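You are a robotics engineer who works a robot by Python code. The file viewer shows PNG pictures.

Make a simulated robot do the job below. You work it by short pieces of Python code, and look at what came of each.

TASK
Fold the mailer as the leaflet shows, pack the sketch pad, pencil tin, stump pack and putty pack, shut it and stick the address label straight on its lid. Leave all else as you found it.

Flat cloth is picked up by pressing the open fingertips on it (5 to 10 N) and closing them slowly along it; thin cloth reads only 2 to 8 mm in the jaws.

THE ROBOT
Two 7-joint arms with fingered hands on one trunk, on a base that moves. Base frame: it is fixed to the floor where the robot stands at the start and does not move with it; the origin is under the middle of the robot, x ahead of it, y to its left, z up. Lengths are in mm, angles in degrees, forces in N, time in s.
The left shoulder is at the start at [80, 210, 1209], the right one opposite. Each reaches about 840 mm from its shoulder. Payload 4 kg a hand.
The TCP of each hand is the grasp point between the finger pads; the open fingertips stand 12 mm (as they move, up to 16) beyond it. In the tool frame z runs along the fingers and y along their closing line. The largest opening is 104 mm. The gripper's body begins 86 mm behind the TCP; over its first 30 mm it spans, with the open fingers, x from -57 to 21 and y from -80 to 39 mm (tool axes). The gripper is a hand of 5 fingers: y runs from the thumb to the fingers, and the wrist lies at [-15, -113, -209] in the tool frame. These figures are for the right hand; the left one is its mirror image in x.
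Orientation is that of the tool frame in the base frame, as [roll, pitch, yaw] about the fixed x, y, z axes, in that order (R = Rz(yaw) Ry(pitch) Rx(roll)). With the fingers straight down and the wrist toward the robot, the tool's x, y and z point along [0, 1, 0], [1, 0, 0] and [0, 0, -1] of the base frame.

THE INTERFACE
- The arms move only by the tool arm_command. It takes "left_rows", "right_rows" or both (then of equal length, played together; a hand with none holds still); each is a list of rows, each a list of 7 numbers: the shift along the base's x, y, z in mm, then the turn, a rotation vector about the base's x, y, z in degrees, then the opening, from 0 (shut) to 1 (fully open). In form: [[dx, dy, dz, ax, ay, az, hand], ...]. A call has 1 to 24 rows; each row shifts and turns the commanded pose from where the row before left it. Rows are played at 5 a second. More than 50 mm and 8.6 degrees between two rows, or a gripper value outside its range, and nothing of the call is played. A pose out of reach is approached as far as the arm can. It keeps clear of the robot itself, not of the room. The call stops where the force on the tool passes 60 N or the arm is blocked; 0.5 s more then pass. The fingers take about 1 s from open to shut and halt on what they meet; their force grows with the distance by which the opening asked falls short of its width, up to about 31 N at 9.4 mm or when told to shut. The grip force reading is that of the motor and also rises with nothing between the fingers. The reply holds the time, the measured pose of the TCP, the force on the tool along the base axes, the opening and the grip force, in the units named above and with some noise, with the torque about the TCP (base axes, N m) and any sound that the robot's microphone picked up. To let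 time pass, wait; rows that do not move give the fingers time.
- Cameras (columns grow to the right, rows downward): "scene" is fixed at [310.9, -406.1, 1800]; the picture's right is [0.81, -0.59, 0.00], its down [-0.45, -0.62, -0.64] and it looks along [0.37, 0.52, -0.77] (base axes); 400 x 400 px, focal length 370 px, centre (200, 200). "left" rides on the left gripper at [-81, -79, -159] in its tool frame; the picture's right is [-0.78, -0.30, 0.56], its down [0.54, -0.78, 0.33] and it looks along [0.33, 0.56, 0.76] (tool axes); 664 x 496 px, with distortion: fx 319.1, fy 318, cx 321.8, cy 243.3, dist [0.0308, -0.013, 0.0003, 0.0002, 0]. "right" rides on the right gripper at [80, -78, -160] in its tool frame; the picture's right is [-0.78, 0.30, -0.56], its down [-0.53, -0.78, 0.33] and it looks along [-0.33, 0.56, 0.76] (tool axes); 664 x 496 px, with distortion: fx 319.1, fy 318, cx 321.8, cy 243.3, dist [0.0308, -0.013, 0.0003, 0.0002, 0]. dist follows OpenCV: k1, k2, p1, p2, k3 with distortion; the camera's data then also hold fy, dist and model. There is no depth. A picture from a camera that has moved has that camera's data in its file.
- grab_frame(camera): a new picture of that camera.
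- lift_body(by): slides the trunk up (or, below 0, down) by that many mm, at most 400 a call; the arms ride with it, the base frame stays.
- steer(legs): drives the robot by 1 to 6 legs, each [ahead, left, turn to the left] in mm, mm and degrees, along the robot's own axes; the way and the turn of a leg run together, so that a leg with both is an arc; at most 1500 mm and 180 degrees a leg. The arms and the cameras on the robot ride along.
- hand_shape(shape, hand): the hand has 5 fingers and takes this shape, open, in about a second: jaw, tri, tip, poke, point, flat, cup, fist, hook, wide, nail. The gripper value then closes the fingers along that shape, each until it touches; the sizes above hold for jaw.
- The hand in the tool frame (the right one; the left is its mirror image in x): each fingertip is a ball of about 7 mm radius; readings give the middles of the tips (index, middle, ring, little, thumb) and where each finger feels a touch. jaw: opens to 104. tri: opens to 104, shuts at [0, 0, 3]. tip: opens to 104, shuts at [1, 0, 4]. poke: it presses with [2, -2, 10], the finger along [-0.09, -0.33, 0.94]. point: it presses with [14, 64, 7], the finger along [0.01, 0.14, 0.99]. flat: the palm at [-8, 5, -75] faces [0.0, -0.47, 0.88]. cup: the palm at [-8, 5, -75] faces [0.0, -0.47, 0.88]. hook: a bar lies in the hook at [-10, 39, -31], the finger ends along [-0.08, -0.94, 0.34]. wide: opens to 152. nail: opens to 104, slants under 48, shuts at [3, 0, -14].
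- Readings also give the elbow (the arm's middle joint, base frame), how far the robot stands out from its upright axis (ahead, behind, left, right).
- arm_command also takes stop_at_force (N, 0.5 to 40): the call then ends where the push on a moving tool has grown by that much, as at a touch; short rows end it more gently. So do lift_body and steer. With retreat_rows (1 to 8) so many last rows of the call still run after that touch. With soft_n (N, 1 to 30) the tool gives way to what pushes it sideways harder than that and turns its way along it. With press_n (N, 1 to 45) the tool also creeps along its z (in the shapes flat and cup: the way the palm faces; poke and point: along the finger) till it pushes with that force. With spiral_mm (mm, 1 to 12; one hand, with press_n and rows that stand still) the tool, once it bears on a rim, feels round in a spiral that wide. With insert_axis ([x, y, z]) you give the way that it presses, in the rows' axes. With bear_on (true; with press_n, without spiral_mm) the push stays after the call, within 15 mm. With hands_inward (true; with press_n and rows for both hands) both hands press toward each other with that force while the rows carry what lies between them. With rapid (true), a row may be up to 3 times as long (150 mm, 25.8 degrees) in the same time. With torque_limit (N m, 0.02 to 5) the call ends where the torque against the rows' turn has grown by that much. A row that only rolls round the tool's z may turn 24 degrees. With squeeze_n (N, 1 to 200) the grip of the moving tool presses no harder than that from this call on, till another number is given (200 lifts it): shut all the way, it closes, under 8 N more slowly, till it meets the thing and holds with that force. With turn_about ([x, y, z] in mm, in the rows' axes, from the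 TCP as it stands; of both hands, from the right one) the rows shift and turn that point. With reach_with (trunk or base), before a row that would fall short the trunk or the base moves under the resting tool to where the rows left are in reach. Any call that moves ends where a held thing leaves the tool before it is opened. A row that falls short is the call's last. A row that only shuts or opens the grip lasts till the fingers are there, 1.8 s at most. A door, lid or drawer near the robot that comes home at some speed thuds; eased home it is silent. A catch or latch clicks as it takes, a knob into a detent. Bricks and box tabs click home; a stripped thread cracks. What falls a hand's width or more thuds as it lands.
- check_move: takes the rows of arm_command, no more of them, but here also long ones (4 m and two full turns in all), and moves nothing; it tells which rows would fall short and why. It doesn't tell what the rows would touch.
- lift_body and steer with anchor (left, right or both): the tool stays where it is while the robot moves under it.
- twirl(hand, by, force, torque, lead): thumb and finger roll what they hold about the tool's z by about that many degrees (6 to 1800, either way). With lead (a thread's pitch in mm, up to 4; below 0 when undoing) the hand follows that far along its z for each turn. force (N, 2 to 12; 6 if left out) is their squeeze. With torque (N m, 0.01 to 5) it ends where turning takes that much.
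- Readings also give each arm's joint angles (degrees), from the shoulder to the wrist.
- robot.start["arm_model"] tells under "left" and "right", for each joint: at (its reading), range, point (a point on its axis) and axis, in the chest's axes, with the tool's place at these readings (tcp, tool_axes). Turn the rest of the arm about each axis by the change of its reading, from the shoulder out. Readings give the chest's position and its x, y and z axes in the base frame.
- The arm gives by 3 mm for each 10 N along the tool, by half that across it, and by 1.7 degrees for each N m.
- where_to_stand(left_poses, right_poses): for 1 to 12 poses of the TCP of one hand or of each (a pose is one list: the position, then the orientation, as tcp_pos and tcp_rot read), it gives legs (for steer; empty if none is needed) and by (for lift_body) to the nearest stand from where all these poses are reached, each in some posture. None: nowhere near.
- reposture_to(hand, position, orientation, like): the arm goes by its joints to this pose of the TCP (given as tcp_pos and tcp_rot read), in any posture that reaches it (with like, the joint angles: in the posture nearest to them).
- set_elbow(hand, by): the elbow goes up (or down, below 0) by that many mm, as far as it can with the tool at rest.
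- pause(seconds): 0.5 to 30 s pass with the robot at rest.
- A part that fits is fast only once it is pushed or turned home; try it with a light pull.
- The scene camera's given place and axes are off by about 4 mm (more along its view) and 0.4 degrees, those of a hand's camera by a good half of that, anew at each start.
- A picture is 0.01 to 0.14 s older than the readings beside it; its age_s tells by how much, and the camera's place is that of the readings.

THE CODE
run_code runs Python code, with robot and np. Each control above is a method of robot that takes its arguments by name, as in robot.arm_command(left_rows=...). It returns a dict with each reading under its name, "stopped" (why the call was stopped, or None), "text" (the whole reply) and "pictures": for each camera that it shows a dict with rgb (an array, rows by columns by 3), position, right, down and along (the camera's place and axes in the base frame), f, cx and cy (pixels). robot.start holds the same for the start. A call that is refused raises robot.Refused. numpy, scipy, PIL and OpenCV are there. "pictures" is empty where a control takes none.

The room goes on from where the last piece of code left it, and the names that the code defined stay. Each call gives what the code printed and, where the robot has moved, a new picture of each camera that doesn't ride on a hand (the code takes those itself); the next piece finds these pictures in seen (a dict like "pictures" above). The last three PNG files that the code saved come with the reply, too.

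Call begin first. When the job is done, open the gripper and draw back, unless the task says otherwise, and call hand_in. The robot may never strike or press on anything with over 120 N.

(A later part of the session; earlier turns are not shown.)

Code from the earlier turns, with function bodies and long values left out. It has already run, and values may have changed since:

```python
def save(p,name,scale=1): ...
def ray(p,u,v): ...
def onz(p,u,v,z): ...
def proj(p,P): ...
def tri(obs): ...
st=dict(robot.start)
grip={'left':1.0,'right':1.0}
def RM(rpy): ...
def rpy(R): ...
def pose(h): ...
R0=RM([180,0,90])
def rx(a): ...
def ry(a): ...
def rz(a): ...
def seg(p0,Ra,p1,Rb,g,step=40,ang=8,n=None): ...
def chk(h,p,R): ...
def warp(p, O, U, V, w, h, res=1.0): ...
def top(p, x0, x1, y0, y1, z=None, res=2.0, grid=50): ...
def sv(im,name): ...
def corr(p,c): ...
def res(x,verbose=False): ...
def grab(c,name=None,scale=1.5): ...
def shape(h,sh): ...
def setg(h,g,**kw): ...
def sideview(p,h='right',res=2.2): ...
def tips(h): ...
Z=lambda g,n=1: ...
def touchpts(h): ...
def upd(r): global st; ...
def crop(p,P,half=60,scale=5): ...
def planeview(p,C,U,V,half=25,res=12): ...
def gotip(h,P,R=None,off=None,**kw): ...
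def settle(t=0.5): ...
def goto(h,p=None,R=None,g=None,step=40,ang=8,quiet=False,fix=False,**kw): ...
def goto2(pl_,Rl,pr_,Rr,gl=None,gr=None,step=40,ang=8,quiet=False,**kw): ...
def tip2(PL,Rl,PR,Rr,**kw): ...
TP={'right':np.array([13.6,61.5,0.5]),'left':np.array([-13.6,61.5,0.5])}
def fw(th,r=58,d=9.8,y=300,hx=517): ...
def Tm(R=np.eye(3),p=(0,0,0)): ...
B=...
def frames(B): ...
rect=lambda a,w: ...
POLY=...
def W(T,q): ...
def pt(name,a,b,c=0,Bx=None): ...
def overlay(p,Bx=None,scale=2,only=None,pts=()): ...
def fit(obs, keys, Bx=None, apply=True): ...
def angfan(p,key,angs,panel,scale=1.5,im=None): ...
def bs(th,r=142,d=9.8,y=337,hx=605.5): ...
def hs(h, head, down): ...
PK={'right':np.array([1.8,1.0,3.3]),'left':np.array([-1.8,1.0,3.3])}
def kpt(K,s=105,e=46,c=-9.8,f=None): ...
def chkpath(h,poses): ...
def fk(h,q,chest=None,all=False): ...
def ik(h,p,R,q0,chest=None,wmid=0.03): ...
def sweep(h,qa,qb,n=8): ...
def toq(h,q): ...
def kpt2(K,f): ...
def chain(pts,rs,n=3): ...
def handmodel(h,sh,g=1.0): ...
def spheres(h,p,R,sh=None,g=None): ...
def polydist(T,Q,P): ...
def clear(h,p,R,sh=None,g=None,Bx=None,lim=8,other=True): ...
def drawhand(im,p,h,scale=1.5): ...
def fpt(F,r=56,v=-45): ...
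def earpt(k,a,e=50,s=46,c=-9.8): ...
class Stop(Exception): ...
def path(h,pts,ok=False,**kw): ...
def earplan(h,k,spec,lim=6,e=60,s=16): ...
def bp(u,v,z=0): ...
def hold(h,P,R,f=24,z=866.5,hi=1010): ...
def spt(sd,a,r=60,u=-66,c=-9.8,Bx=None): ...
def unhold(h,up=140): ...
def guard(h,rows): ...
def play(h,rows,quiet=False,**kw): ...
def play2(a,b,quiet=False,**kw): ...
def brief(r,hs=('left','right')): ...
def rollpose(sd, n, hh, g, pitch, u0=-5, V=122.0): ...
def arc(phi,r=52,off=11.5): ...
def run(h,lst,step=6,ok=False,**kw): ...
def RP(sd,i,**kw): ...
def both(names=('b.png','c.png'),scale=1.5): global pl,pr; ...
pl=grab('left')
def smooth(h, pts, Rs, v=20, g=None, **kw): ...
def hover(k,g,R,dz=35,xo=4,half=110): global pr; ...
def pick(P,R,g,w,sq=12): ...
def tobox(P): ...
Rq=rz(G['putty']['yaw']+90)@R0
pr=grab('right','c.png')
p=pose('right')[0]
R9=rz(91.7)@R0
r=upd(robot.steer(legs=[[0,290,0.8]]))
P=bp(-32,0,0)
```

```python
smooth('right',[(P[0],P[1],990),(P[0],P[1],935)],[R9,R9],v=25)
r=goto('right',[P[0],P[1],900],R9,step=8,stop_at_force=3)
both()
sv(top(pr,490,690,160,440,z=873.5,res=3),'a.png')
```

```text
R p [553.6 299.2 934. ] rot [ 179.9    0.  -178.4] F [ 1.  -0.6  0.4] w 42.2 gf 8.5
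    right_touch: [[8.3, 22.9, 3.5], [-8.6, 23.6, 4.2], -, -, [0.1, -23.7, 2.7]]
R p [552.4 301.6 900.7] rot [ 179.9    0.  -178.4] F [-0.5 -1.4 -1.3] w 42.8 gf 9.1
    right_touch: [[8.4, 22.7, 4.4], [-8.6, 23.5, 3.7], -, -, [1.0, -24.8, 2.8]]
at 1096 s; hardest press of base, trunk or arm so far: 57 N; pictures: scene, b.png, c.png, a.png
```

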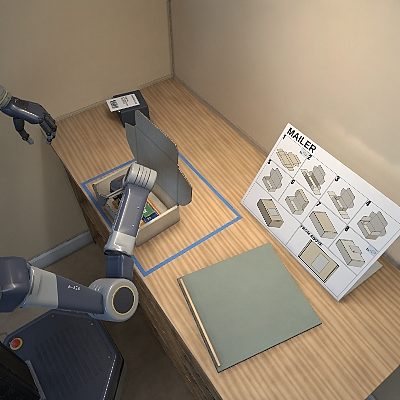

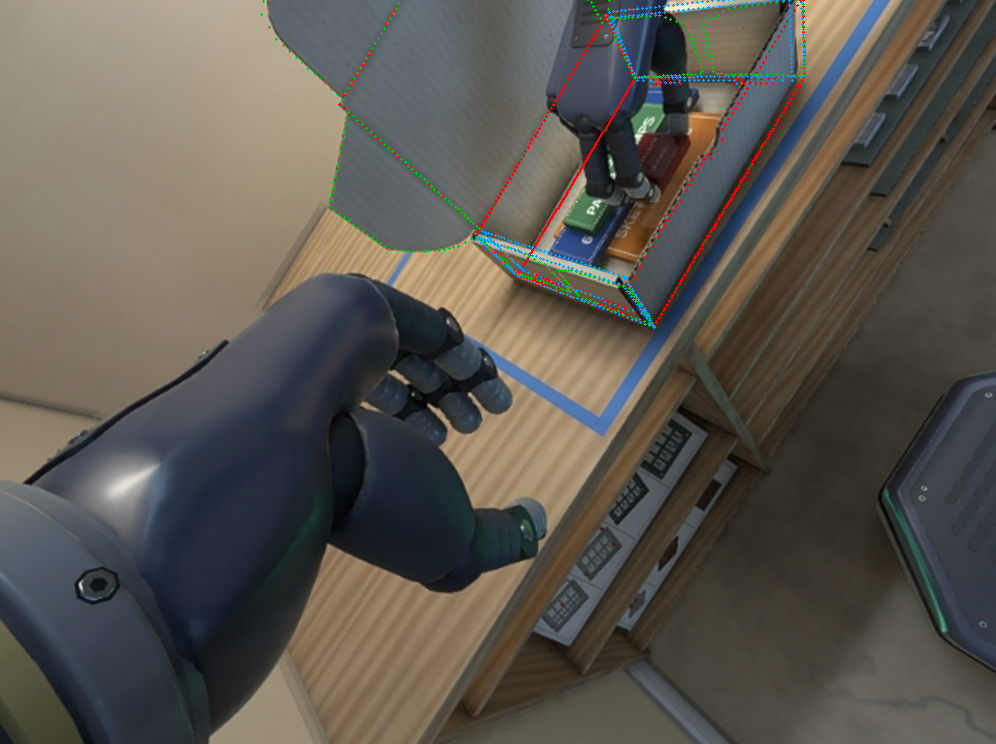

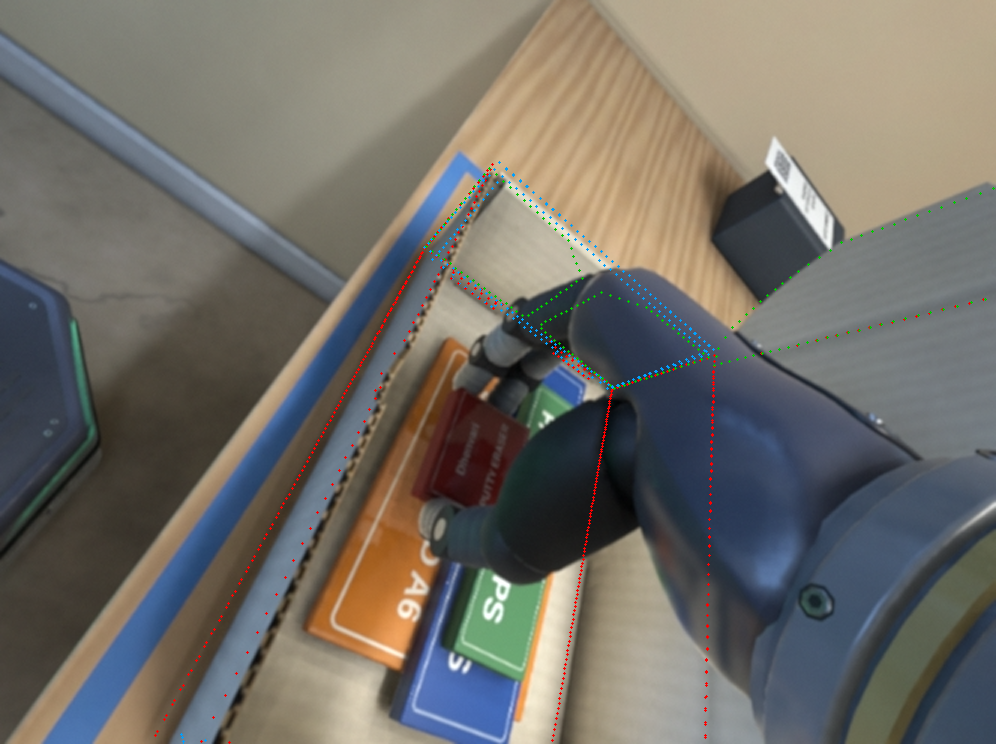

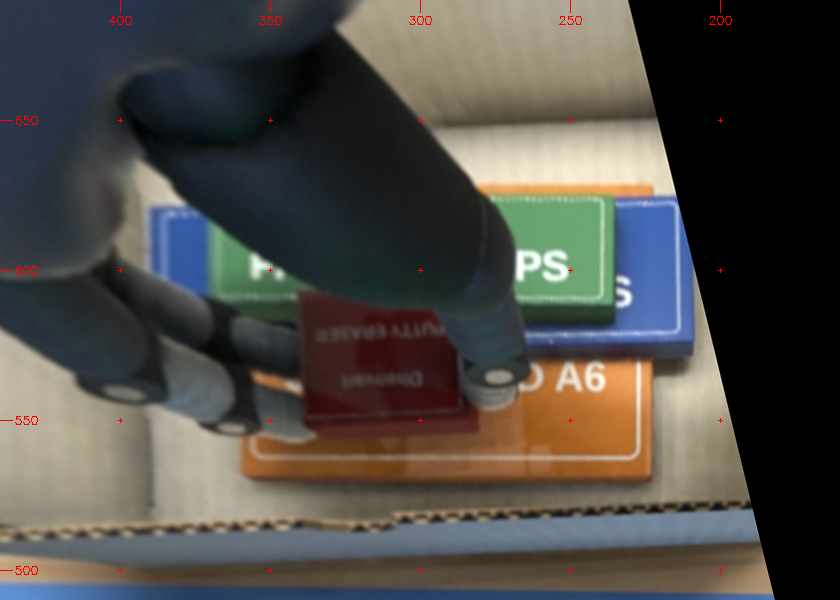

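```python
for uv in((456,390),(528,428),(433,494)):print(onz(pr,uv[0]/1.5,uv[1]/1.5,903))
r=goto('right',[552.5,300,880],R9,step=4,stop_at_force=2)
r=play('right',[[0,0,-1.5,0,0,0,grip['right']]]*6,stop_at_force=2)
print(pose('right')[0])
if pose('right')[0][2]<877:
    play('right',Z(0.58,5),squeeze_n=200)
    play('right',[[0,0,8,0,0,0,0.58]]*3+[[0,0,25,0,0,0,0.58]]*4)
both()
sv(top(pr,490,690,160,440,z=875,res=3),'a.png')
```

```text
[535.4 317.1 903. ]
[573.5 321.6 903. ]
[543.2 274.9 903. ]
R p [551.8 297.3 881.6] rot [-179.8    0.1 -177.9] F [ 0.1 -0.2  0.4] w 42.7 gf 9.3
    right_touch: [[9.6, 23.1, 3.5], [-9.1, 24.6, 4.7], -, -, [0.3, -24.7, 2.1]] / stopped in row 6 (right hand): the force on the tool changed by as much as was asked; the commanded pose now lies on the row's line, as far along as the tool got
R p [554.2 298.7 876. ] rot [-179.7    0.1 -177.9] F [-0.1  0.1  1.7] w 42.7 gf 9.0
    right_touch: [[8.7, 22.3, 4.2], [-8.7, 23.7, 3.7], -, -, [-0.1, -24.1, 3.6]] / stopped in row 6 (right hand): the force on the tool changed by as much as was asked; the commanded pose now lies on the row's line, as far along as the tool got
[554.2 298.7 876. ]
R p [554.3 298.7 875.7] rot [-179.8    0.1 -177.9] F [-0.4  0.4 -0.2] w 60.1 gf 0.1
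    left_mean force: [0.16, 0.03, -0.13] / right_mean force: [-0.17, 0.13, 0.39]
R p [552.5 299.7 999.5] rot [-179.8    0.1 -177.9] F [-1.1 -0.4  0.6] w 60.1 gf 0.1
at 1105 s; hardest press of base, trunk or arm so far: 57 N; pictures: scene, b.png, c.png, a.png
```

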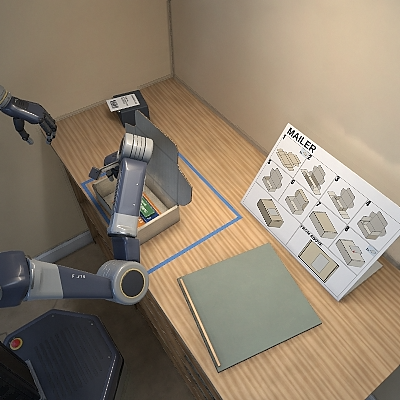

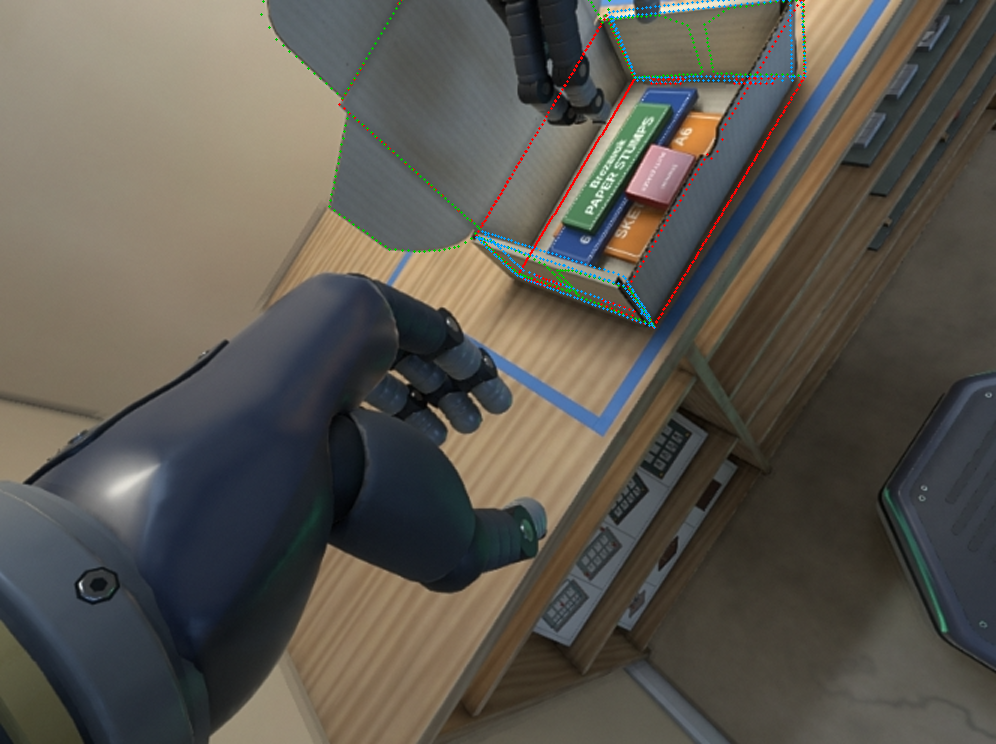

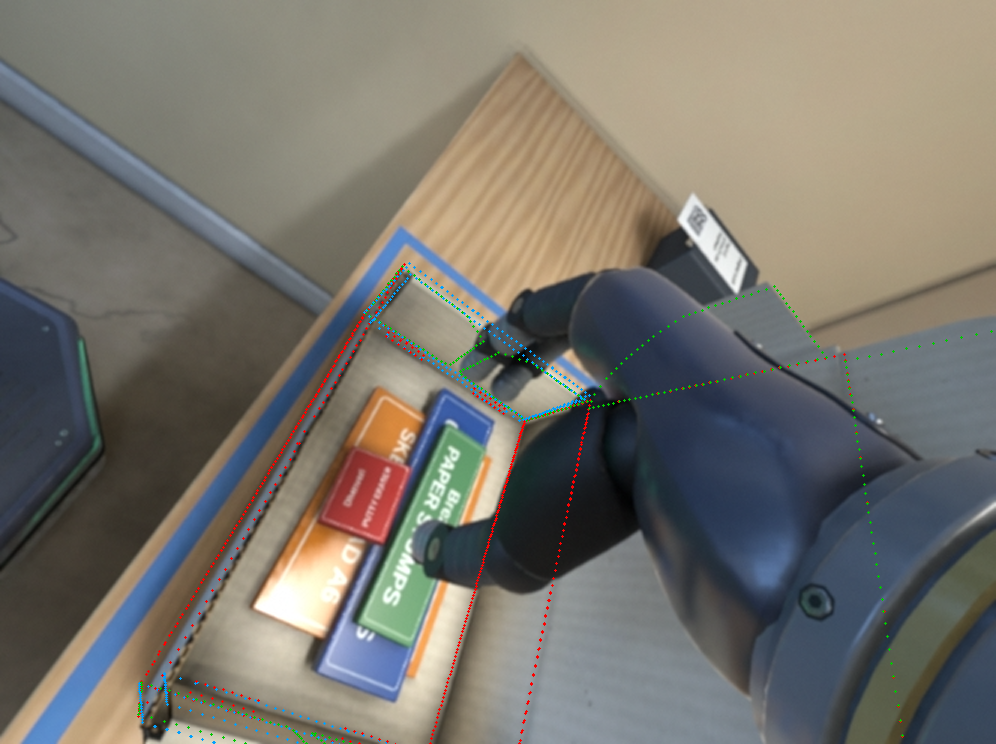

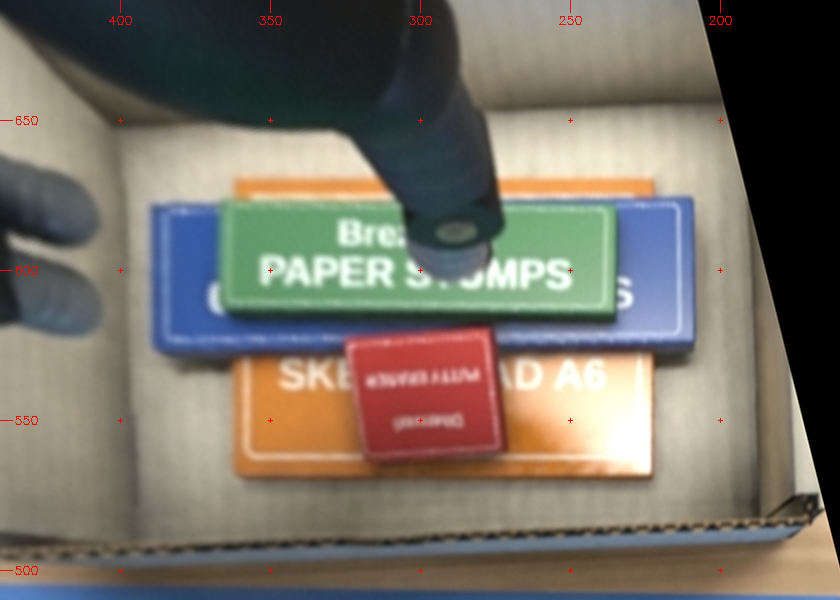

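```python
for a,b in(((667,203),(355,449)),((626,190),(408,469)),((654,146),(380,544)),((696,156),(322,521))):
    print(tri([(pl,a[0]/1.5,a[1]/1.5),(pr,b[0]/1.5,b[1]/1.5)]))
sv(np.hstack([crop(pl,[556,298,870],40,8),crop(pr,[556,298,870],40,8)]),'a.png')
```

```text
(array([541.7, 319.8, 870.5]), [1.8, 1.8])
(array([575.8, 322.3, 881.9]), [2.7, 2.7])
(array([579.5, 275.7, 878.7]), [1.5, 1.5])
(array([544.1, 273.8, 869.9]), [0.7, 0.7])
at 1105 s; hardest press of base, trunk or arm so far: 57 N; pictures: a.png
```

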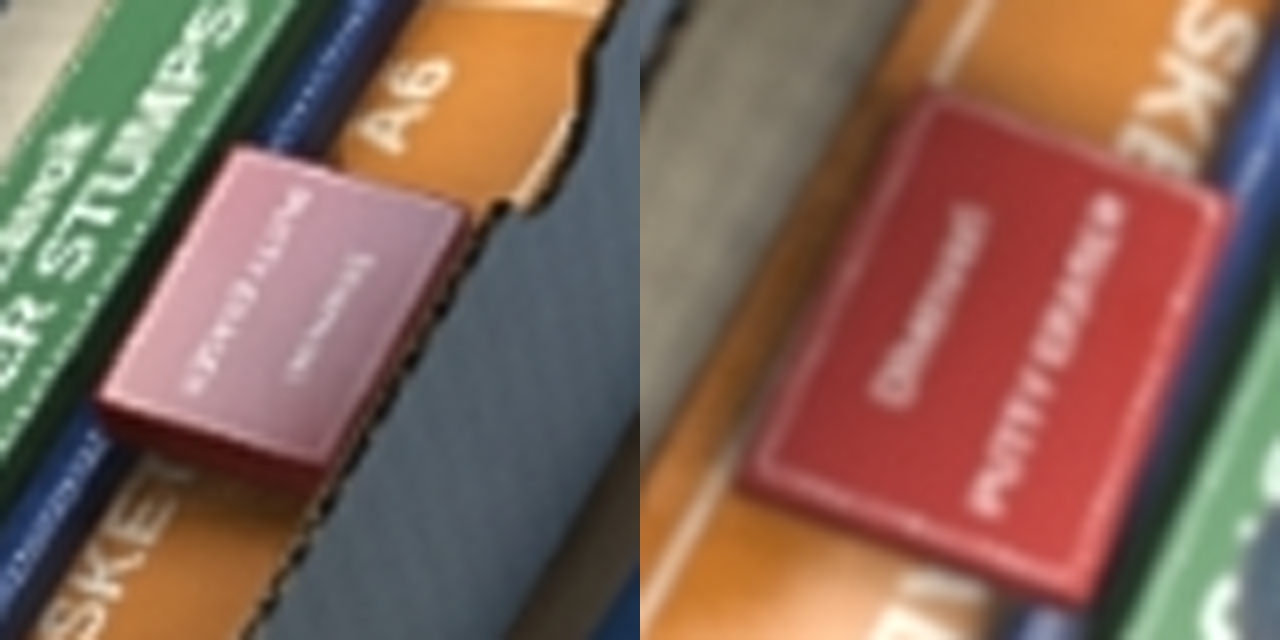

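```python
smooth('right',[(559,298.5,900)],[R9],v=25)
r=goto('right',[559,298.5,877],R9,step=4,stop_at_force=3);print(touchpts('right'))
play('right',Z(34/104,6),squeeze_n=5)
play('right',[[0,0,2,0,0,0,grip['right']]]+[[-2,0,0,0,0,0,grip['right']]]*5,quiet=True)
settle(0.5);print(pose('right')[0])
r=play('right',[[0,0,-1.5,0,0,0,grip['right']]]*4,stop_at_force=2)
play('right',Z(0.58,5),squeeze_n=200)
play('right',[[0,0,8,0,0,0,0.58]]*3+[[0,0,25,0,0,0,0.58]]*4)
both()
sv(top(pr,490,690,160,440,z=875,res=3),'a.png')
```

```text
R p [560.4 295.8 899.9] rot [-179.7   -0.1 -178.6] F [-0.1 -0.1  0. ] w 60.1 gf 0.1
R p [557.8 299.9 876.5] rot [-179.9    0.3 -178. ] F [ 1.  -0.3  0.6] w 60.1 gf 0.0
None
R p [557.8 299.9 876.7] rot [ 180.     0.3 -178.1] F [-0.1  0.5 -0.9] w 43.1 gf 4.9
    left_mean force: [-0.08, 0.07, 0.03] / right_mean force: [0.06, 0.0, 0.23] / right_touch: [[8.4, 23.3, 4.8], [-8.9, 24.9, 3.7], -, -, [0.2, -24.2, 3.3]]
[547.1 298.4 880.9]
R p [547.6 299.5 875.9] rot [-179.9    0.2 -178.1] F [-0.6 -0.2  0.7] w 43.0 gf 5.1
    right_touch: [[8.7, 22.8, 4.5], [-8.7, 24.0, 3.8], -, -, [0.2, -25.0, 3.1]] / stopped in row 4 (right hand): the force on the tool changed by as much as was asked; the commanded pose now lies on the row's line, as far along as the tool got
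R p [547.8 299.6 875.9] rot [ 180.     0.3 -178.1] F [-0.3 -1.1 -0.7] w 61.9 gf 0.1
    left_mean force: [-0.03, -0.09, 0.06] / right_mean force: [-0.1, 0.03, 0.16]
R p [547.8 299.8 999.2] rot [-179.9    0.3 -178. ] F [-0.3  1.3  0. ] w 61.9 gf 0.0
at 1119 s; hardest press of base, trunk or arm so far: 57 N; pictures: scene, b.png, c.png, a.png
```

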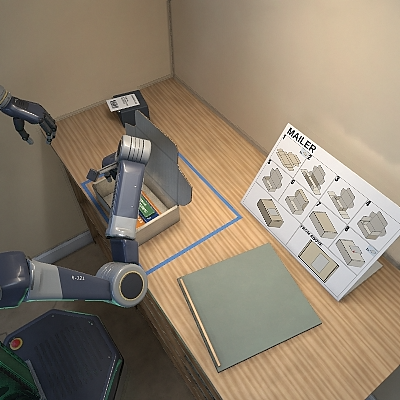

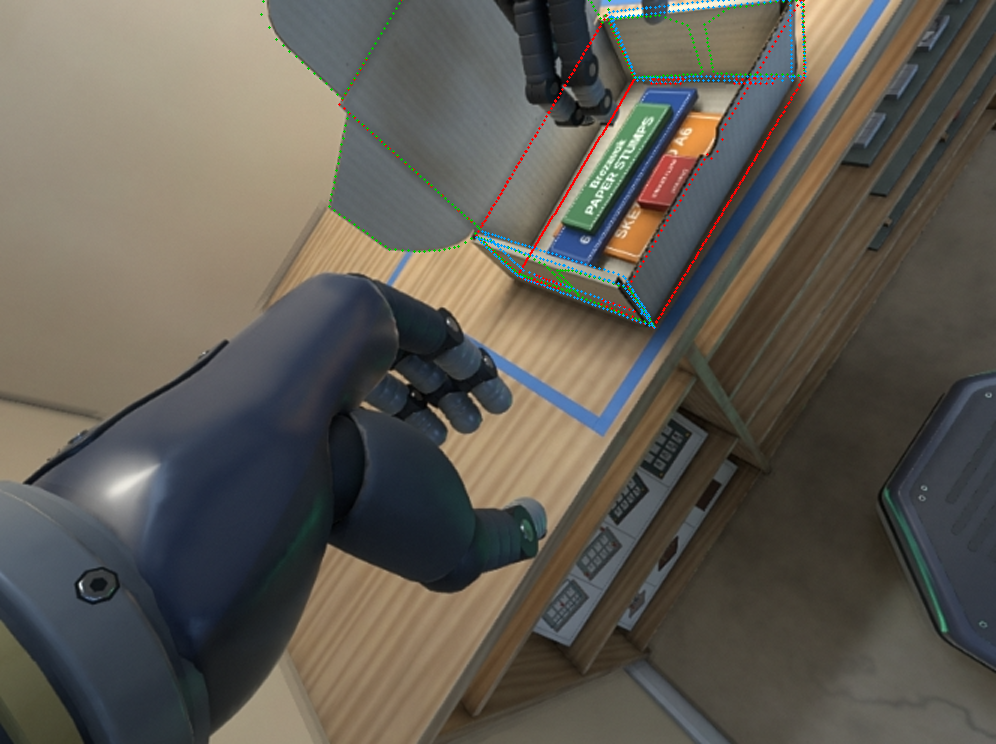

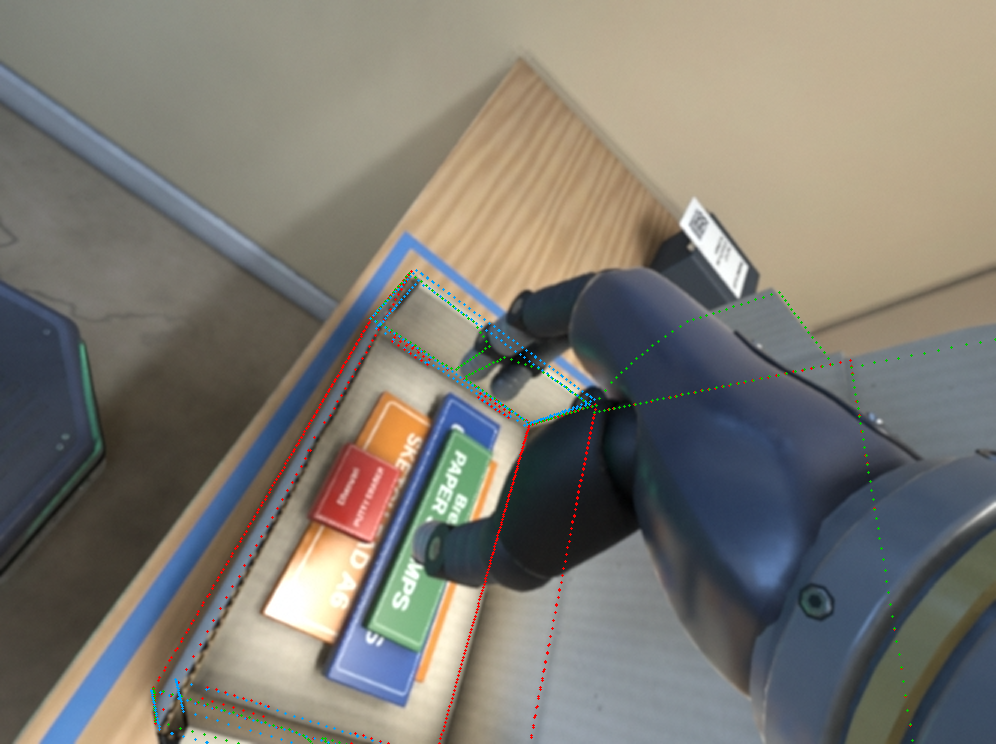

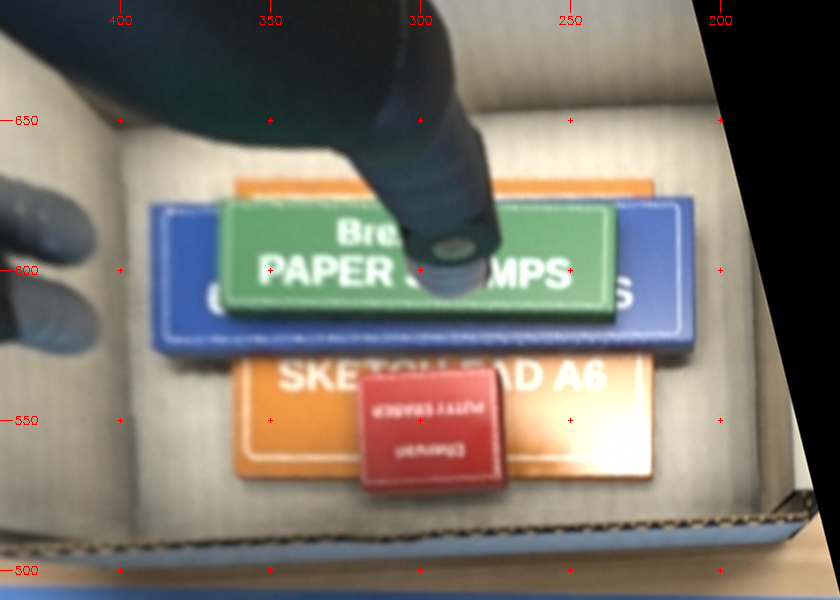

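```python
smooth('right',[(547.5,298.5,900)],[R9],v=25)
r=goto('right',[547.5,298.5,876.5],R9,step=4,stop_at_force=3);print(touchpts('right'))
play('right',Z(34/104,6),squeeze_n=5)
play('right',[[1.1,0,0,0,0,0,grip['right']]]*5,quiet=True)
settle(0.5);print(pose('right')[0])
play('right',Z(0.58,5),squeeze_n=200)
play('right',[[0,0,8,0,0,0,0.58]]*3+[[0,0,25,0,0,0,0.58]]*4)
both()
sv(top(pr,490,690,160,440,z=875,res=3),'a.png')
```

```text
R p [547.8 298.5 900.3] rot [ 179.7   -0.3 -178.5] F [ 0.1  0.4 -0.1] w 61.9 gf 0.2
R p [547.2 298.  875.8] rot [-179.9    0.  -178.5] F [-0.6  0.   0.2] w 61.9 gf 0.0
None
R p [547.3 298.1 875.9] rot [-180.     0.  -178.5] F [0.  0.  1.1] w 42.1 gf 5.1
    left_mean force: [0.02, -0.06, 0.13] / right_mean force: [-0.23, 0.19, 0.12] / right_touch: [[8.8, 21.9, 4.3], [-7.4, 21.3, 4.5], -, -, [0.4, -26.5, 2.9]]
[553.7 298.9 874. ]
R p [553.7 298.9 873.8] rot [-180.     0.  -178.5] F [-0.3 -0.2  0. ] w 60.8 gf 0.0
    left_mean force: [0.08, -0.14, 0.15] / right_mean force: [0.04, 0.11, 0.13]
R p [551.7 299.  997.6] rot [-180.     0.1 -178.5] F [-0.2 -0.7  0.5] w 60.8 gf 0.0
at 1132 s; hardest press of base, trunk or arm so far: 57 N; pictures: scene, b.png, c.png, a.png
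```

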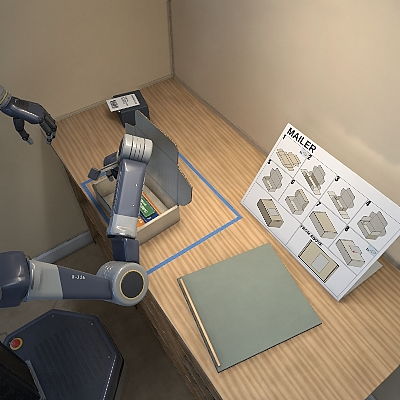

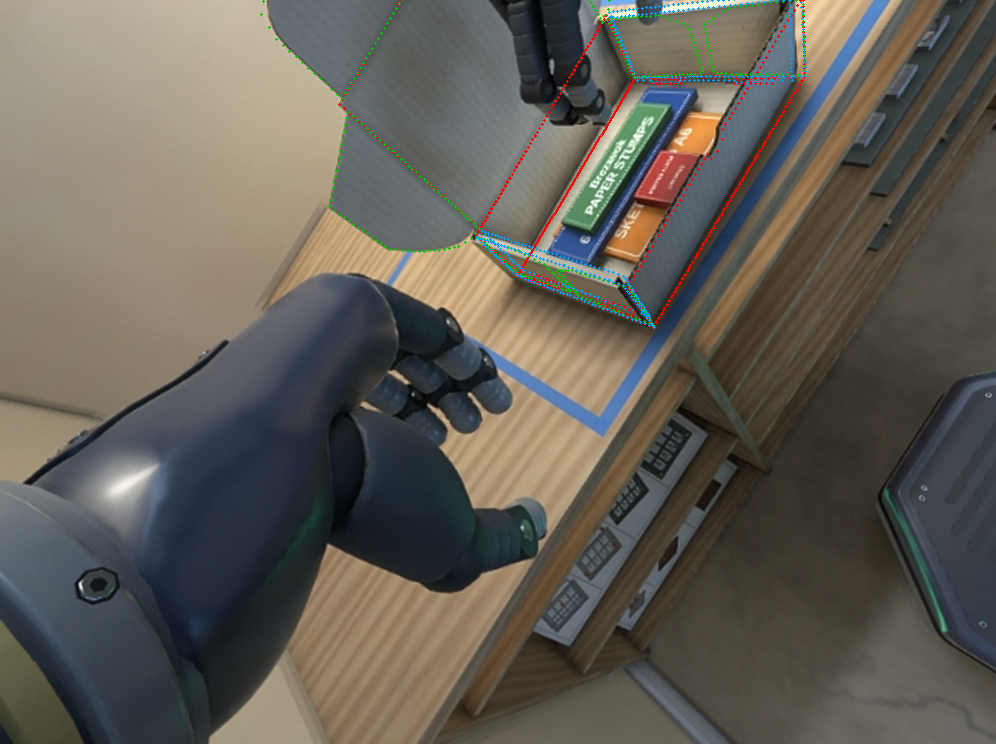

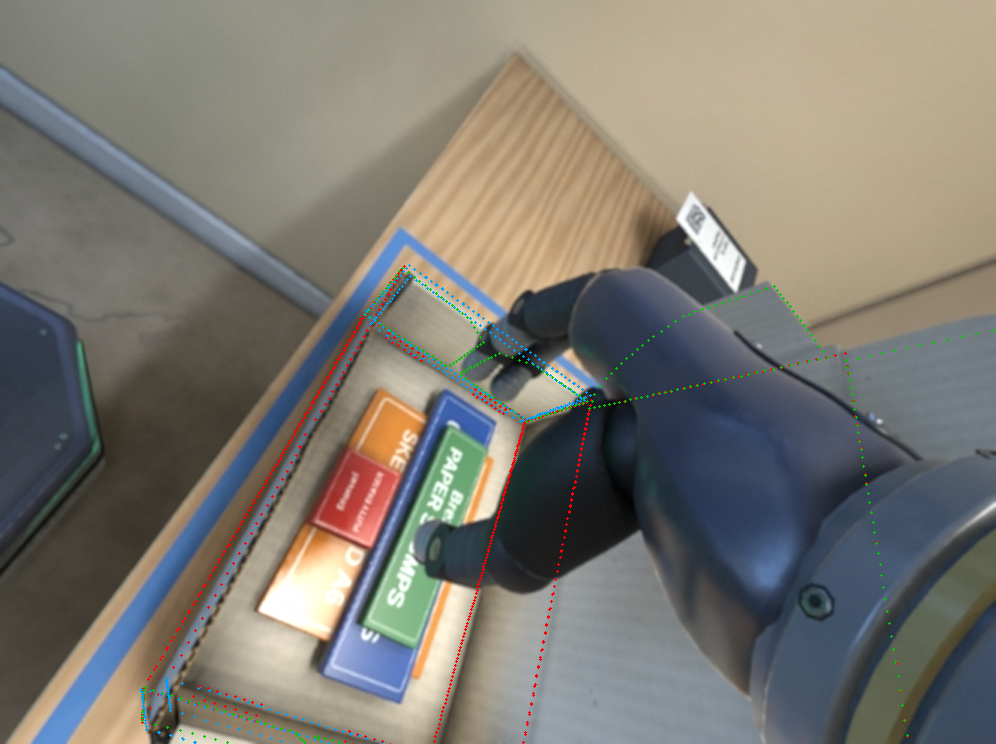

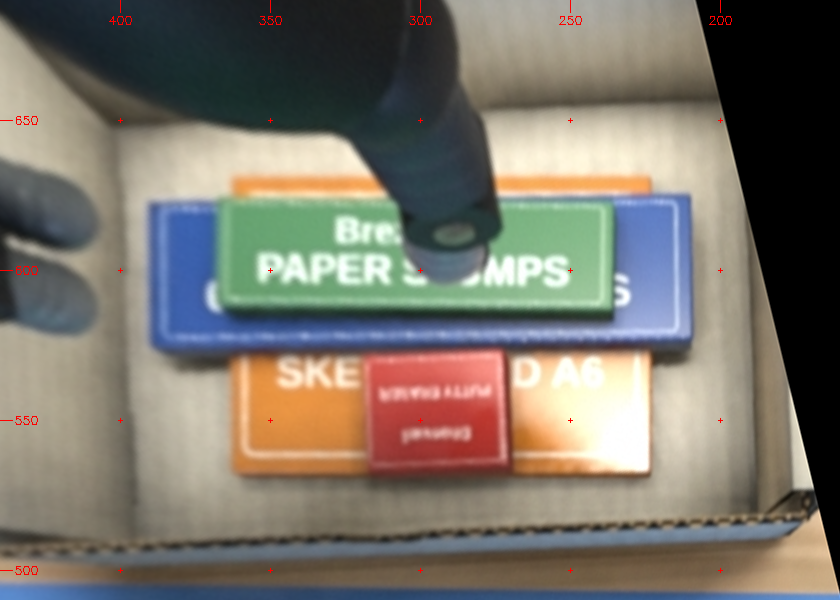

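```python
for k in('lid','tuck','wL','wR','F'):print(k,np.array(POLY[k]).tolist())
print(TP,PK)
print(st['chest position'],st['robot x, y, heading'],st['left_joint angles'],st['right_joint angles'],st['trunk travel left (down, up)'])
print([j['range'] for j in robot.start['arm_model']['right']['joints']] if 'joints' in robot.start['arm_model']['right'] else robot.start['arm_model']['right'])
```

```text
lid [[0.0, -110.0], [153.5, -110.0], [153.5, 110.0], [0.0, 110.0]]
tuck [[0.0, -105.5], [50.0, -105.5], [63.0, -100.0], [68.0, -87.0], [68.0, 87.0], [63.0, 100.0], [50.0, 105.5], [0.0, 105.5]]
wL [[0.0, -0.0], [12.0, -2.0], [25.0, -10.0], [39.0, -25.0], [53.0, -45.0], [64.0, -66.0], [64.0, -124.0], [0.0, -146.0]]
wR [[0.0, 0.0], [12.0, 2.0], [25.0, 10.0], [39.0, 25.0], [53.0, 45.0], [64.0, 66.0], [64.0, 124.0], [0.0, 146.0]]
F [[0.0, -118.0], [72.5, -118.0], [72.5, -10.0], [65.0, -8.0], [62.0, 0.0], [65.0, 8.0], [72.5, 10.0], [72.5, 118.0], [0.0, 118.0]]
{'right': array([13.6, 61.5,  0.5]), 'left': array([-13.6,  61.5,   0.5])} {'right': array([1.8, 1. , 3.3]), 'left': array([-1.8,  1. ,  3.3])}
[88.1, 256.1, 1242.8] [84.0, 259.0, 0.0] [89.3, 51.4, -55.4, 129.0, 78.7, -100.7, -7.0] [10.3, 54.8, -48.1, 82.1, 68.6, -89.6, -39.3] [-616.0, 224.0]
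{'at': [20.33, 39.28, 15.18, 108.42, 11.78, -114.97, -26.81], 'range': [[-107.0, 107.0], [-66.0, 124.0], [-147.0, 147.0], [2.0, 147.0], [-164.0, 164.0], [-115.0, 115.0], [-172.0, 172.0]], 'point': [[76.5, -208.8, 70.5], [76.7, -208.9, 0.5], [130.3, -228.8, -69.0], [243.2, -265.0, -243.4], [265.4, -296.9, -153.4], [344.6, -380.3, 15.1], [387.0, -380.3, -40.6]], 'axis': [[0.0028, -0.0009, -1.0], [-0.3475, -0.9377, -0.0001], [0.5958, -0.2207, -0.7722], [-0.525, -0.8347, -0.1665], [0.3883, -0.409, 0.8258], [-0.3593, -0.8924, -0.273], [0.6053, -0.0001, -0.796]], 'slides': [False, False, False, False, False, False, False], 'tcp': [459.0, -365.4, -193.6], 'tool_axes': [[0.0003, 1.0, 0.0001], [1.0, -0.0003, 0.0044], [0.0044, 0.0001, -1.0]]}
at 1132 s; hardest press of base, trunk or arm so far: 57 N; pictures: none, as the robot has not moved
```

```python
def mind(A,Bb): return (np.linalg.norm(A[:,None,:3]-Bb[None,:,:3],axis=2)-A[:,None,3]-Bb[None,:,3]).min()
def armS(h,q,chest):
    p,R,P=fk(h,q,chest,True);return np.array(chain([tuple(P[3]),tuple(P[4]),tuple(P[5])],[55,50,46],6),float)
def allS(h,p,R,sh,g=0,q=None,chest=None):
    S=spheres(h,np.array(p,float),R,sh,g)
    if q is not None:S['arm']=armS(h,q,chest)
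    return S
def pair(Sl,Sr):
    return min((round(mind(a,b)),k,l) for k,a in Sl.items() for l,b in Sr.items())
def tcp(h,P,R,off): return np.array(P)-R@off[h]
CH=[24,300,1300]
ql=np.array(st['left_joint angles']);qr=np.array(st['right_joint angles'])
for hl,dn in((-40,0),(-55,0),(-55,10)):
    RL=hs('left',hl,dn);pL=tcp('left',pt('lid',133,30,7),RL,TP);q1,e=ik('left',pL,RL,ql,CH);print('L',hl,dn,pL,q1.round(),round(e,1))
    for ph in(0,60,100):
        print('   ',ph,clear('left',pL,RL,'point',0,dict(B,tuck=ph),other=False))
RL=hs('left',-55,0);pL=tcp('left',pt('lid',133,30,7),RL,TP);q1,e=ik('left',pL,RL,ql,CH);Sl=allS('left',pL,RL,'point',0,q1,CH)
for hd,pi in((0,0),(30,0),(45,0),(30,15),(45,20),(60,20)):
    RR=rz(hd)@ry(-pi)@R0;print('R',hd,pi)
    for ph in(0,30,60,100):
        Bx=dict(B,tuck=ph);pR=tcp('right',pt('tuck',56,10,-9.8,Bx),RR,PK);q2,e=ik('right',pR,RR,qr,CH)
        print('   ',ph,pR.round(),q2.round(),round(e,1),clear('right',pR,RR,'poke',0,Bx,other=False),pair(Sl,allS('right',pR,RR,'poke',0,q2,CH)))
```

```text
L -40 0 [ 640.2  287.  1044.7] [ 100.  -30. -103.   77.   13.    7.   48.] 0.0
    0 [('index', 'lid', 0)]
    60 [('index', 'lid', 0)]
    100 [('index', 'lid', 0), ('thumb', 'tuck', 6)]
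L -55 0 [ 629.5  299.  1044.7] [ 21.  14. -49.  81. 105.  10.  -5.] 0.0
    0 [('index', 'lid', 0)]
    60 [('index', 'lid', 0)]
    100 [('index', 'lid', 0), ('thumb', 'tuck', 6)]
L -55 10 [ 628.1  300.9 1045. ] [ 12.  13. -36.  87. -17. -18. 109.] 0.0
    0 [('index', 'lid', 0)]
    60 [('index', 'lid', 0)]
    100 [('index', 'lid', 0), ('index', 'tuck', -1), ('thumb', 'tuck', 2)]
R 0 0
    0 [ 708.  313. 1135.] [ -4.  81. -55.  46.  34. -79.  41.] 0.0 [('index', 'tuck', 0)] (67, 'index', 'index')
    30 [ 678.  312. 1137.] [ -0.  79. -57.  57.  35. -84.  45.] 0.0 [('index', 'tuck', 0)] (64, 'index', 'index')
    60 [ 652.  311. 1123.] [  3.  78. -62.  65.  36. -86.  51.] 0.0 [('index', 'tuck', 0)] (50, 'thumb', 'index')
    100 [ 633.  311. 1089.] [  5.  72. -64.  71.  33. -86.  54.] 0.0 [('index', 'tuck', 0)] (15, 'thumb', 'index')
R 30 0
    0 [ 709.  313. 1135.] [  1.  81. -51.  44.  52. -71.   4.] 0.0 [('index', 'tuck', 0)] (67, 'index', 'index')
    30 [ 679.  312. 1137.] [  5.  78. -53.  56.  51. -75.  10.] 0.0 [('index', 'tuck', 0)] (64, 'index', 'index')
    60 [ 653.  311. 1123.] [  8.  74. -55.  65.  49. -77.  14.] 0.0 [('index', 'tuck', 0)] (50, 'thumb', 'index')
    100 [ 635.  310. 1089.] [ 10.  68. -56.  70.  45. -76.  16.] 0.0 [('index', 'tuck', 0)] (15, 'thumb', 'index')
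R 45 0
    0 [ 709.  313. 1135.] [  0.  82. -48.  37.  61. -71. -17.] 0.0 [('index', 'tuck', 0)] (67, 'index', 'index')
    30 [ 680.  312. 1137.] [  5.  79. -52.  50.  62. -73. -10.] 0.0 [('index', 'tuck', 0)] (64, 'index', 'index')
    60 [ 654.  311. 1123.] [  9.  76. -55.  60.  61. -74.  -5.] 0.0 [('index', 'tuck', 0)] (50, 'thumb', 'index')
    100 [ 635.  310. 1089.] [ 12.  71. -58.  66.  59. -72.  -2.] 0.0 [('index', 'tuck', 0)] (15, 'thumb', 'index')
R 30 15
    0 [ 708.  312. 1134.] [  8.  68. -46.  64.  40. -62.   8.] 0.0 [('index', 'tuck', 0)] (67, 'index', 'index')
    30 [ 679.  311. 1136.] [ 10.  65. -47.  72.  38. -66.  12.] 0.0 [('index', 'tuck', 0)] (64, 'index', 'index')
    60 [ 652.  311. 1123.] [ 12.  60. -48.  80.  35. -68.  14.] 0.0 [('index', 'tuck', 0)] (50, 'thumb', 'index')
    100 [ 634.  310. 1089.] [ 14.  54. -50.  84.  31. -67.  15.] 0.0 [('index', 'tuck', 0)] (15, 'thumb', 'index')
R 45 20
    0 [ 708.  312. 1134.] [ 10.  66. -43.  60.  58. -57. -17.] 0.0 [('index', 'tuck', -1)] (67, 'index', 'index')
    30 [ 679.  311. 1136.] [ 14.  63. -46.  70.  56. -59. -11.] 0.0 [('index', 'tuck', 0), ('thumb', 'tuck', 7)] (64, 'index', 'index')
    60 [ 653.  310. 1123.] [ 17.  59. -47.  77.  53. -60.  -9.] 0.0 [('index', 'tuck', 0)] (50, 'thumb', 'index')
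    100 [ 634.  310. 1089.] [ 18.  52. -48.  81.  49. -59.  -9.] 0.0 [('index', 'tuck', 0)] (15, 'thumb', 'index')
R 60 20
    0 [ 709.  312. 1134.] [  8.  70. -38.  47.  74. -64. -43.] 0.0 [('index', 'tuck', -2), ('thumb', 'tuck', 4)] (67, 'index', 'index')
    30 [ 680.  311. 1136.] [ 13.  67. -43.  58.  74. -63. -36.] 0.0 [('index', 'tuck', 0), ('thumb', 'tuck', 4)] (64, 'index', 'index')
    60 [ 654.  310. 1123.] [ 16.  63. -45.  66.  72. -63. -32.] 0.0 [('index', 'tuck', 0)] (50, 'thumb', 'index')
    100 [ 635.  310. 1089.] [ 18.  56. -47.  71.  70. -61. -32.] 0.0 [('index', 'tuck', 0)] (15, 'thumb', 'index')
at 1132 s; hardest press of base, trunk or arm so far: 57 N; pictures: none, as the robot has not moved
```

```python
RR=rz(30)@ry(-10)@R0
smooth('right',[(540,200,1060)],[RR],v=35)
r=upd(robot.steer(legs=[[-60,45,0]]));r=upd(robot.lift_body(by=55))
print(st['robot x, y, heading'],st['chest position'],pose('right')[0],pose('left')[0],st['stands out'])
shape('right','poke');shape('left','point')
print(tips('left')-pose('left')[0], st['left_joint angles'])
RL=hs('left',-55,0);pL=tcp('left',pt('lid',129,30,7),RL,TP);print(pL)
chkpath('left',[((540,400,1045),RL),(pL,RL)])
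chkpath('right',[((560,250,1190),RR),((715,310,1190),RR),((708,312,1134),RR),((634,310,1089),RR)])
```

```text
R p [ 539.5  198.2 1061.9] rot [170.3   0.2 120.1] F [0.4 0.2 0.4] w 60.8 gf 0.1
[26.6, 297.5, 0.2] [30.1, 300.7, 1296.8] [ 482.7  242.4 1115.5] [ 367.8  584.2 1116. ] [517.0, 270.0, 510.0, 373.0]
[[ 52.2 -46.3   2.8]
 [ -2.5  11.8  54.4]
 [  2.4  27.3  57.8]
 [  8.6  37.6  60.7]
 [ 20.6 -33.5  28. ]] [89.3, 51.4, -55.4, 129.0, 78.6, -100.7, -7.0]
[ 628.9  299.  1040.7]
every row is in reach
left 
every row is in reach
right
at 1143 s; hardest press of base, trunk or arm so far: 57 N; pictures: scene
```

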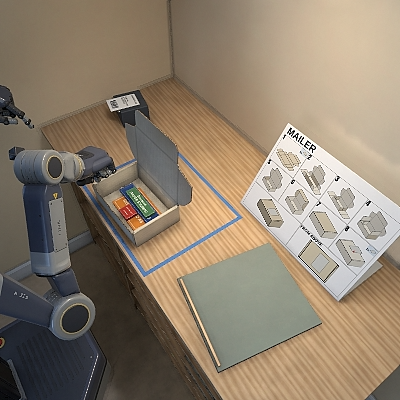

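```python
smooth('right',[(560,250,1190),(640,300,1200)],[RR,RR],v=35)
smooth('left',[(500,430,1060),(590,305,1041)],[RL,RL],v=35)
print(st['left_joint angles'],st['right_joint angles'],st['left_elbow'],tips('left')[0],tips('right')[0])
both()
```

```text
R p [ 638.9  301.2 1198.9] rot [170.    0.  120.1] F [-0.8  0.   0.3] w 0.0 gf 0.2
L p [ 590.2  305.  1039.7] rot [-109.4   90.  -164.1] F [-0.1 -0.1  0.8] w 95.9 gf 0.0
[94.4, -45.1, -67.4, 90.8, 65.2, -41.8, -23.3] [7.2, 69.8, -38.2, 79.7, 38.2, -86.0, 12.8] [104.2, 290.2, 1089.5] [ 640.5  342.  1054. ] [ 638.9  302.  1196.7]
at 1156 s; hardest press of base, trunk or arm so far: 57 N; pictures: scene, b.png, c.png
```

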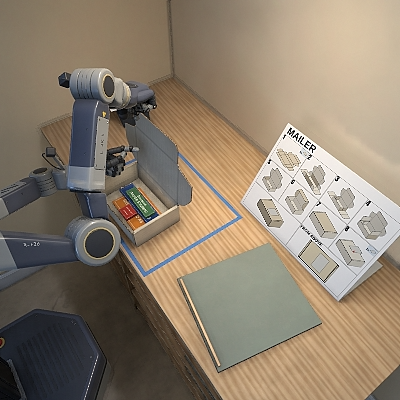

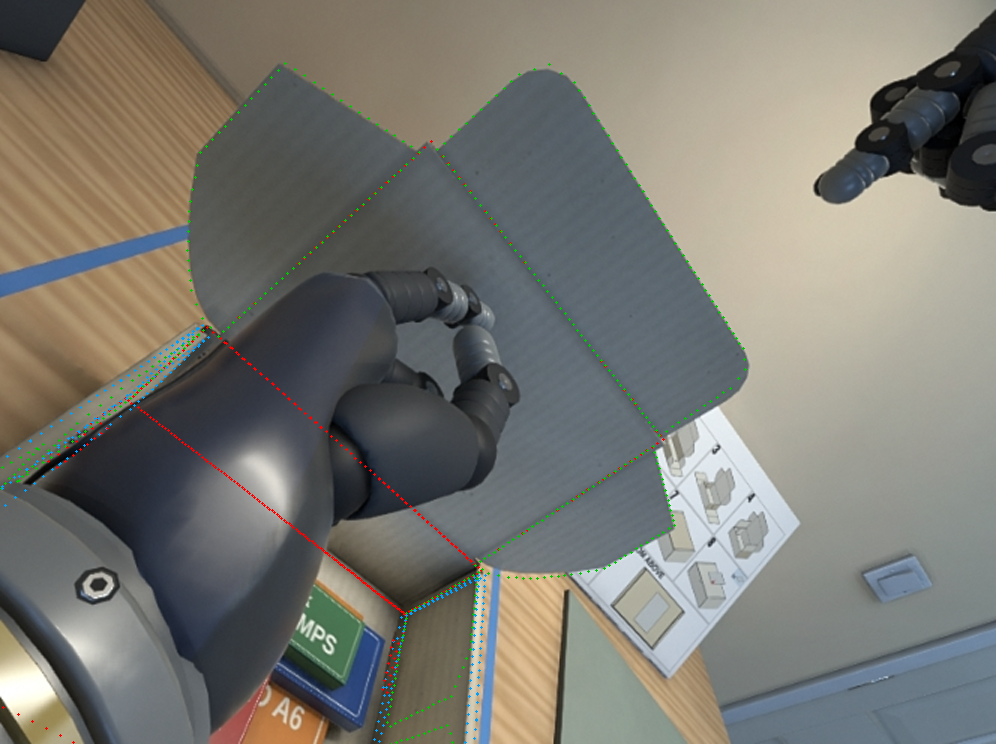

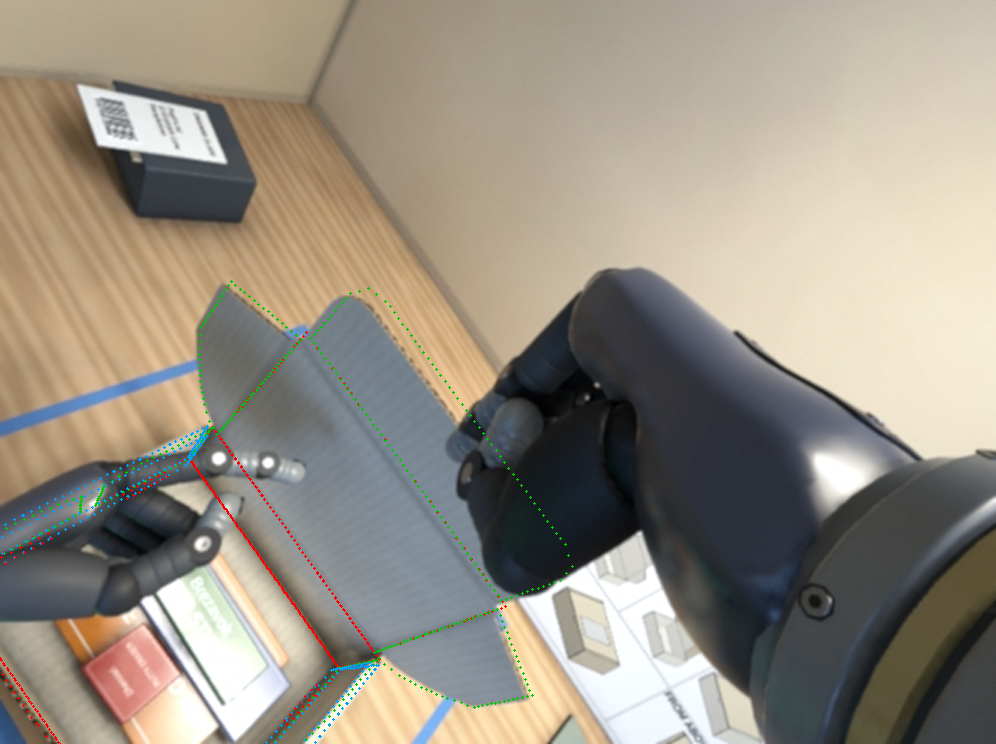

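```python
obs=[(pl,1.5,'wL',(64,-124,0),(280,65)),(pr,1.5,'wL',(64,-124,0),(224,284)),(pl,1.5,'wR',(64,124,0),(674,524)),(pr,1.5,'wR',(64,124,0),(526,697)),(pr,1.5,'wR',(64,66,0),(473,706)),(pl,1.5,'wL',(64,-66,0),(197,156)),(pr,1.5,'wL',(64,-66,0),(198,328))]
fit(obs,['lid'],apply=False);fit(obs,['lid','wL','wR'],apply=False)
print(tri([(pl,280/1.5,65/1.5),(pr,224/1.5,284/1.5)]),pt('wL',64,-124));print(tri([(pl,674/1.5,524/1.5),(pr,526/1.5,697/1.5)]),pt('wR',64,124))
```

```text
{'lid': -4.2} err [3.1 2.8 3.2 3.5 2.1 2.5 0.8]
{'lid': -3.3, 'wL': 0.2, 'wR': -3.2} err [2.9 0.8 2.  3.6 1.6 2.3 0.7]
(array([ 676.6,  477.7, 1047.3]), [0.3, 0.3]) [ 681.5  477.9 1048.3]
(array([ 687.4,  134.8, 1049.5]), [0.7, 0.7]) [ 691.8  130.1 1048.3]
at 1156 s; hardest press of base, trunk or arm so far: 57 N; pictures: none, as the robot has not moved
```

```python
B['lid']=-4.0
r=path('left',[pt('lid',130,25,8)],R=RL,step=8,ok=True,stop_at_force=2);print(touchpts('left'),tips('left')[0])
def tk(ph,d=56,v=15,c=-9.8): return pt('tuck',d,v,c,dict(B,tuck=ph))
P0=tk(0,c=-19)
path('right',[P0+[0,0,50]],R=RR,off=PK['right'],step=25,quiet=True)
path('right',[P0],R=RR,off=PK['right'],step=8,stop_at_force=2)
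r=path('right',[tk(a) for a in range(0,51,5)],R=RR,off=PK['right'],step=5,ok=True,stop_at_force=9)
settle(0.6);print(touchpts('right'),touchpts('left'),st['left_mean force'],st['right_mean force'])
B['tuck']=50;both()
```

```text
L p [ 624.8  293.7 1041.1] rot [ -47.9   90.  -102.7] F [ 0.1 -0.2  0.7] w 95.9 gf 0.1
    left_touch: [[-10.8, 69.7, 4.6], -, -, -, -]
[(0, [684.4, 330.1, 1051.9])] [ 675.8  329.5 1054.3]
R p [ 713.4  318.6 1135.7] rot [169.9  -0.1 120.1] F [-0.7  0.2  0. ] w 0.0 gf 0.0
R p [ 655.   315.3 1129.5] rot [170.1   0.3 119.5] F [5.3 0.2 1.6] w 0.0 gf 0.1
    left_touch: [[-17.4, 65.8, 6.0], -, -, -, -] / right_touch: [[4.0, -1.8, 4.9], -, -, -, -]
[(0, [652.1, 319.1, 1124.5])] [(0, [680.8, 327.6, 1058.6])] [-5.2, -1.08, -2.04] [4.55, 0.45, 1.67]
at 1170 s; hardest press of base, trunk or arm so far: 57 N; pictures: scene, b.png, c.png
```

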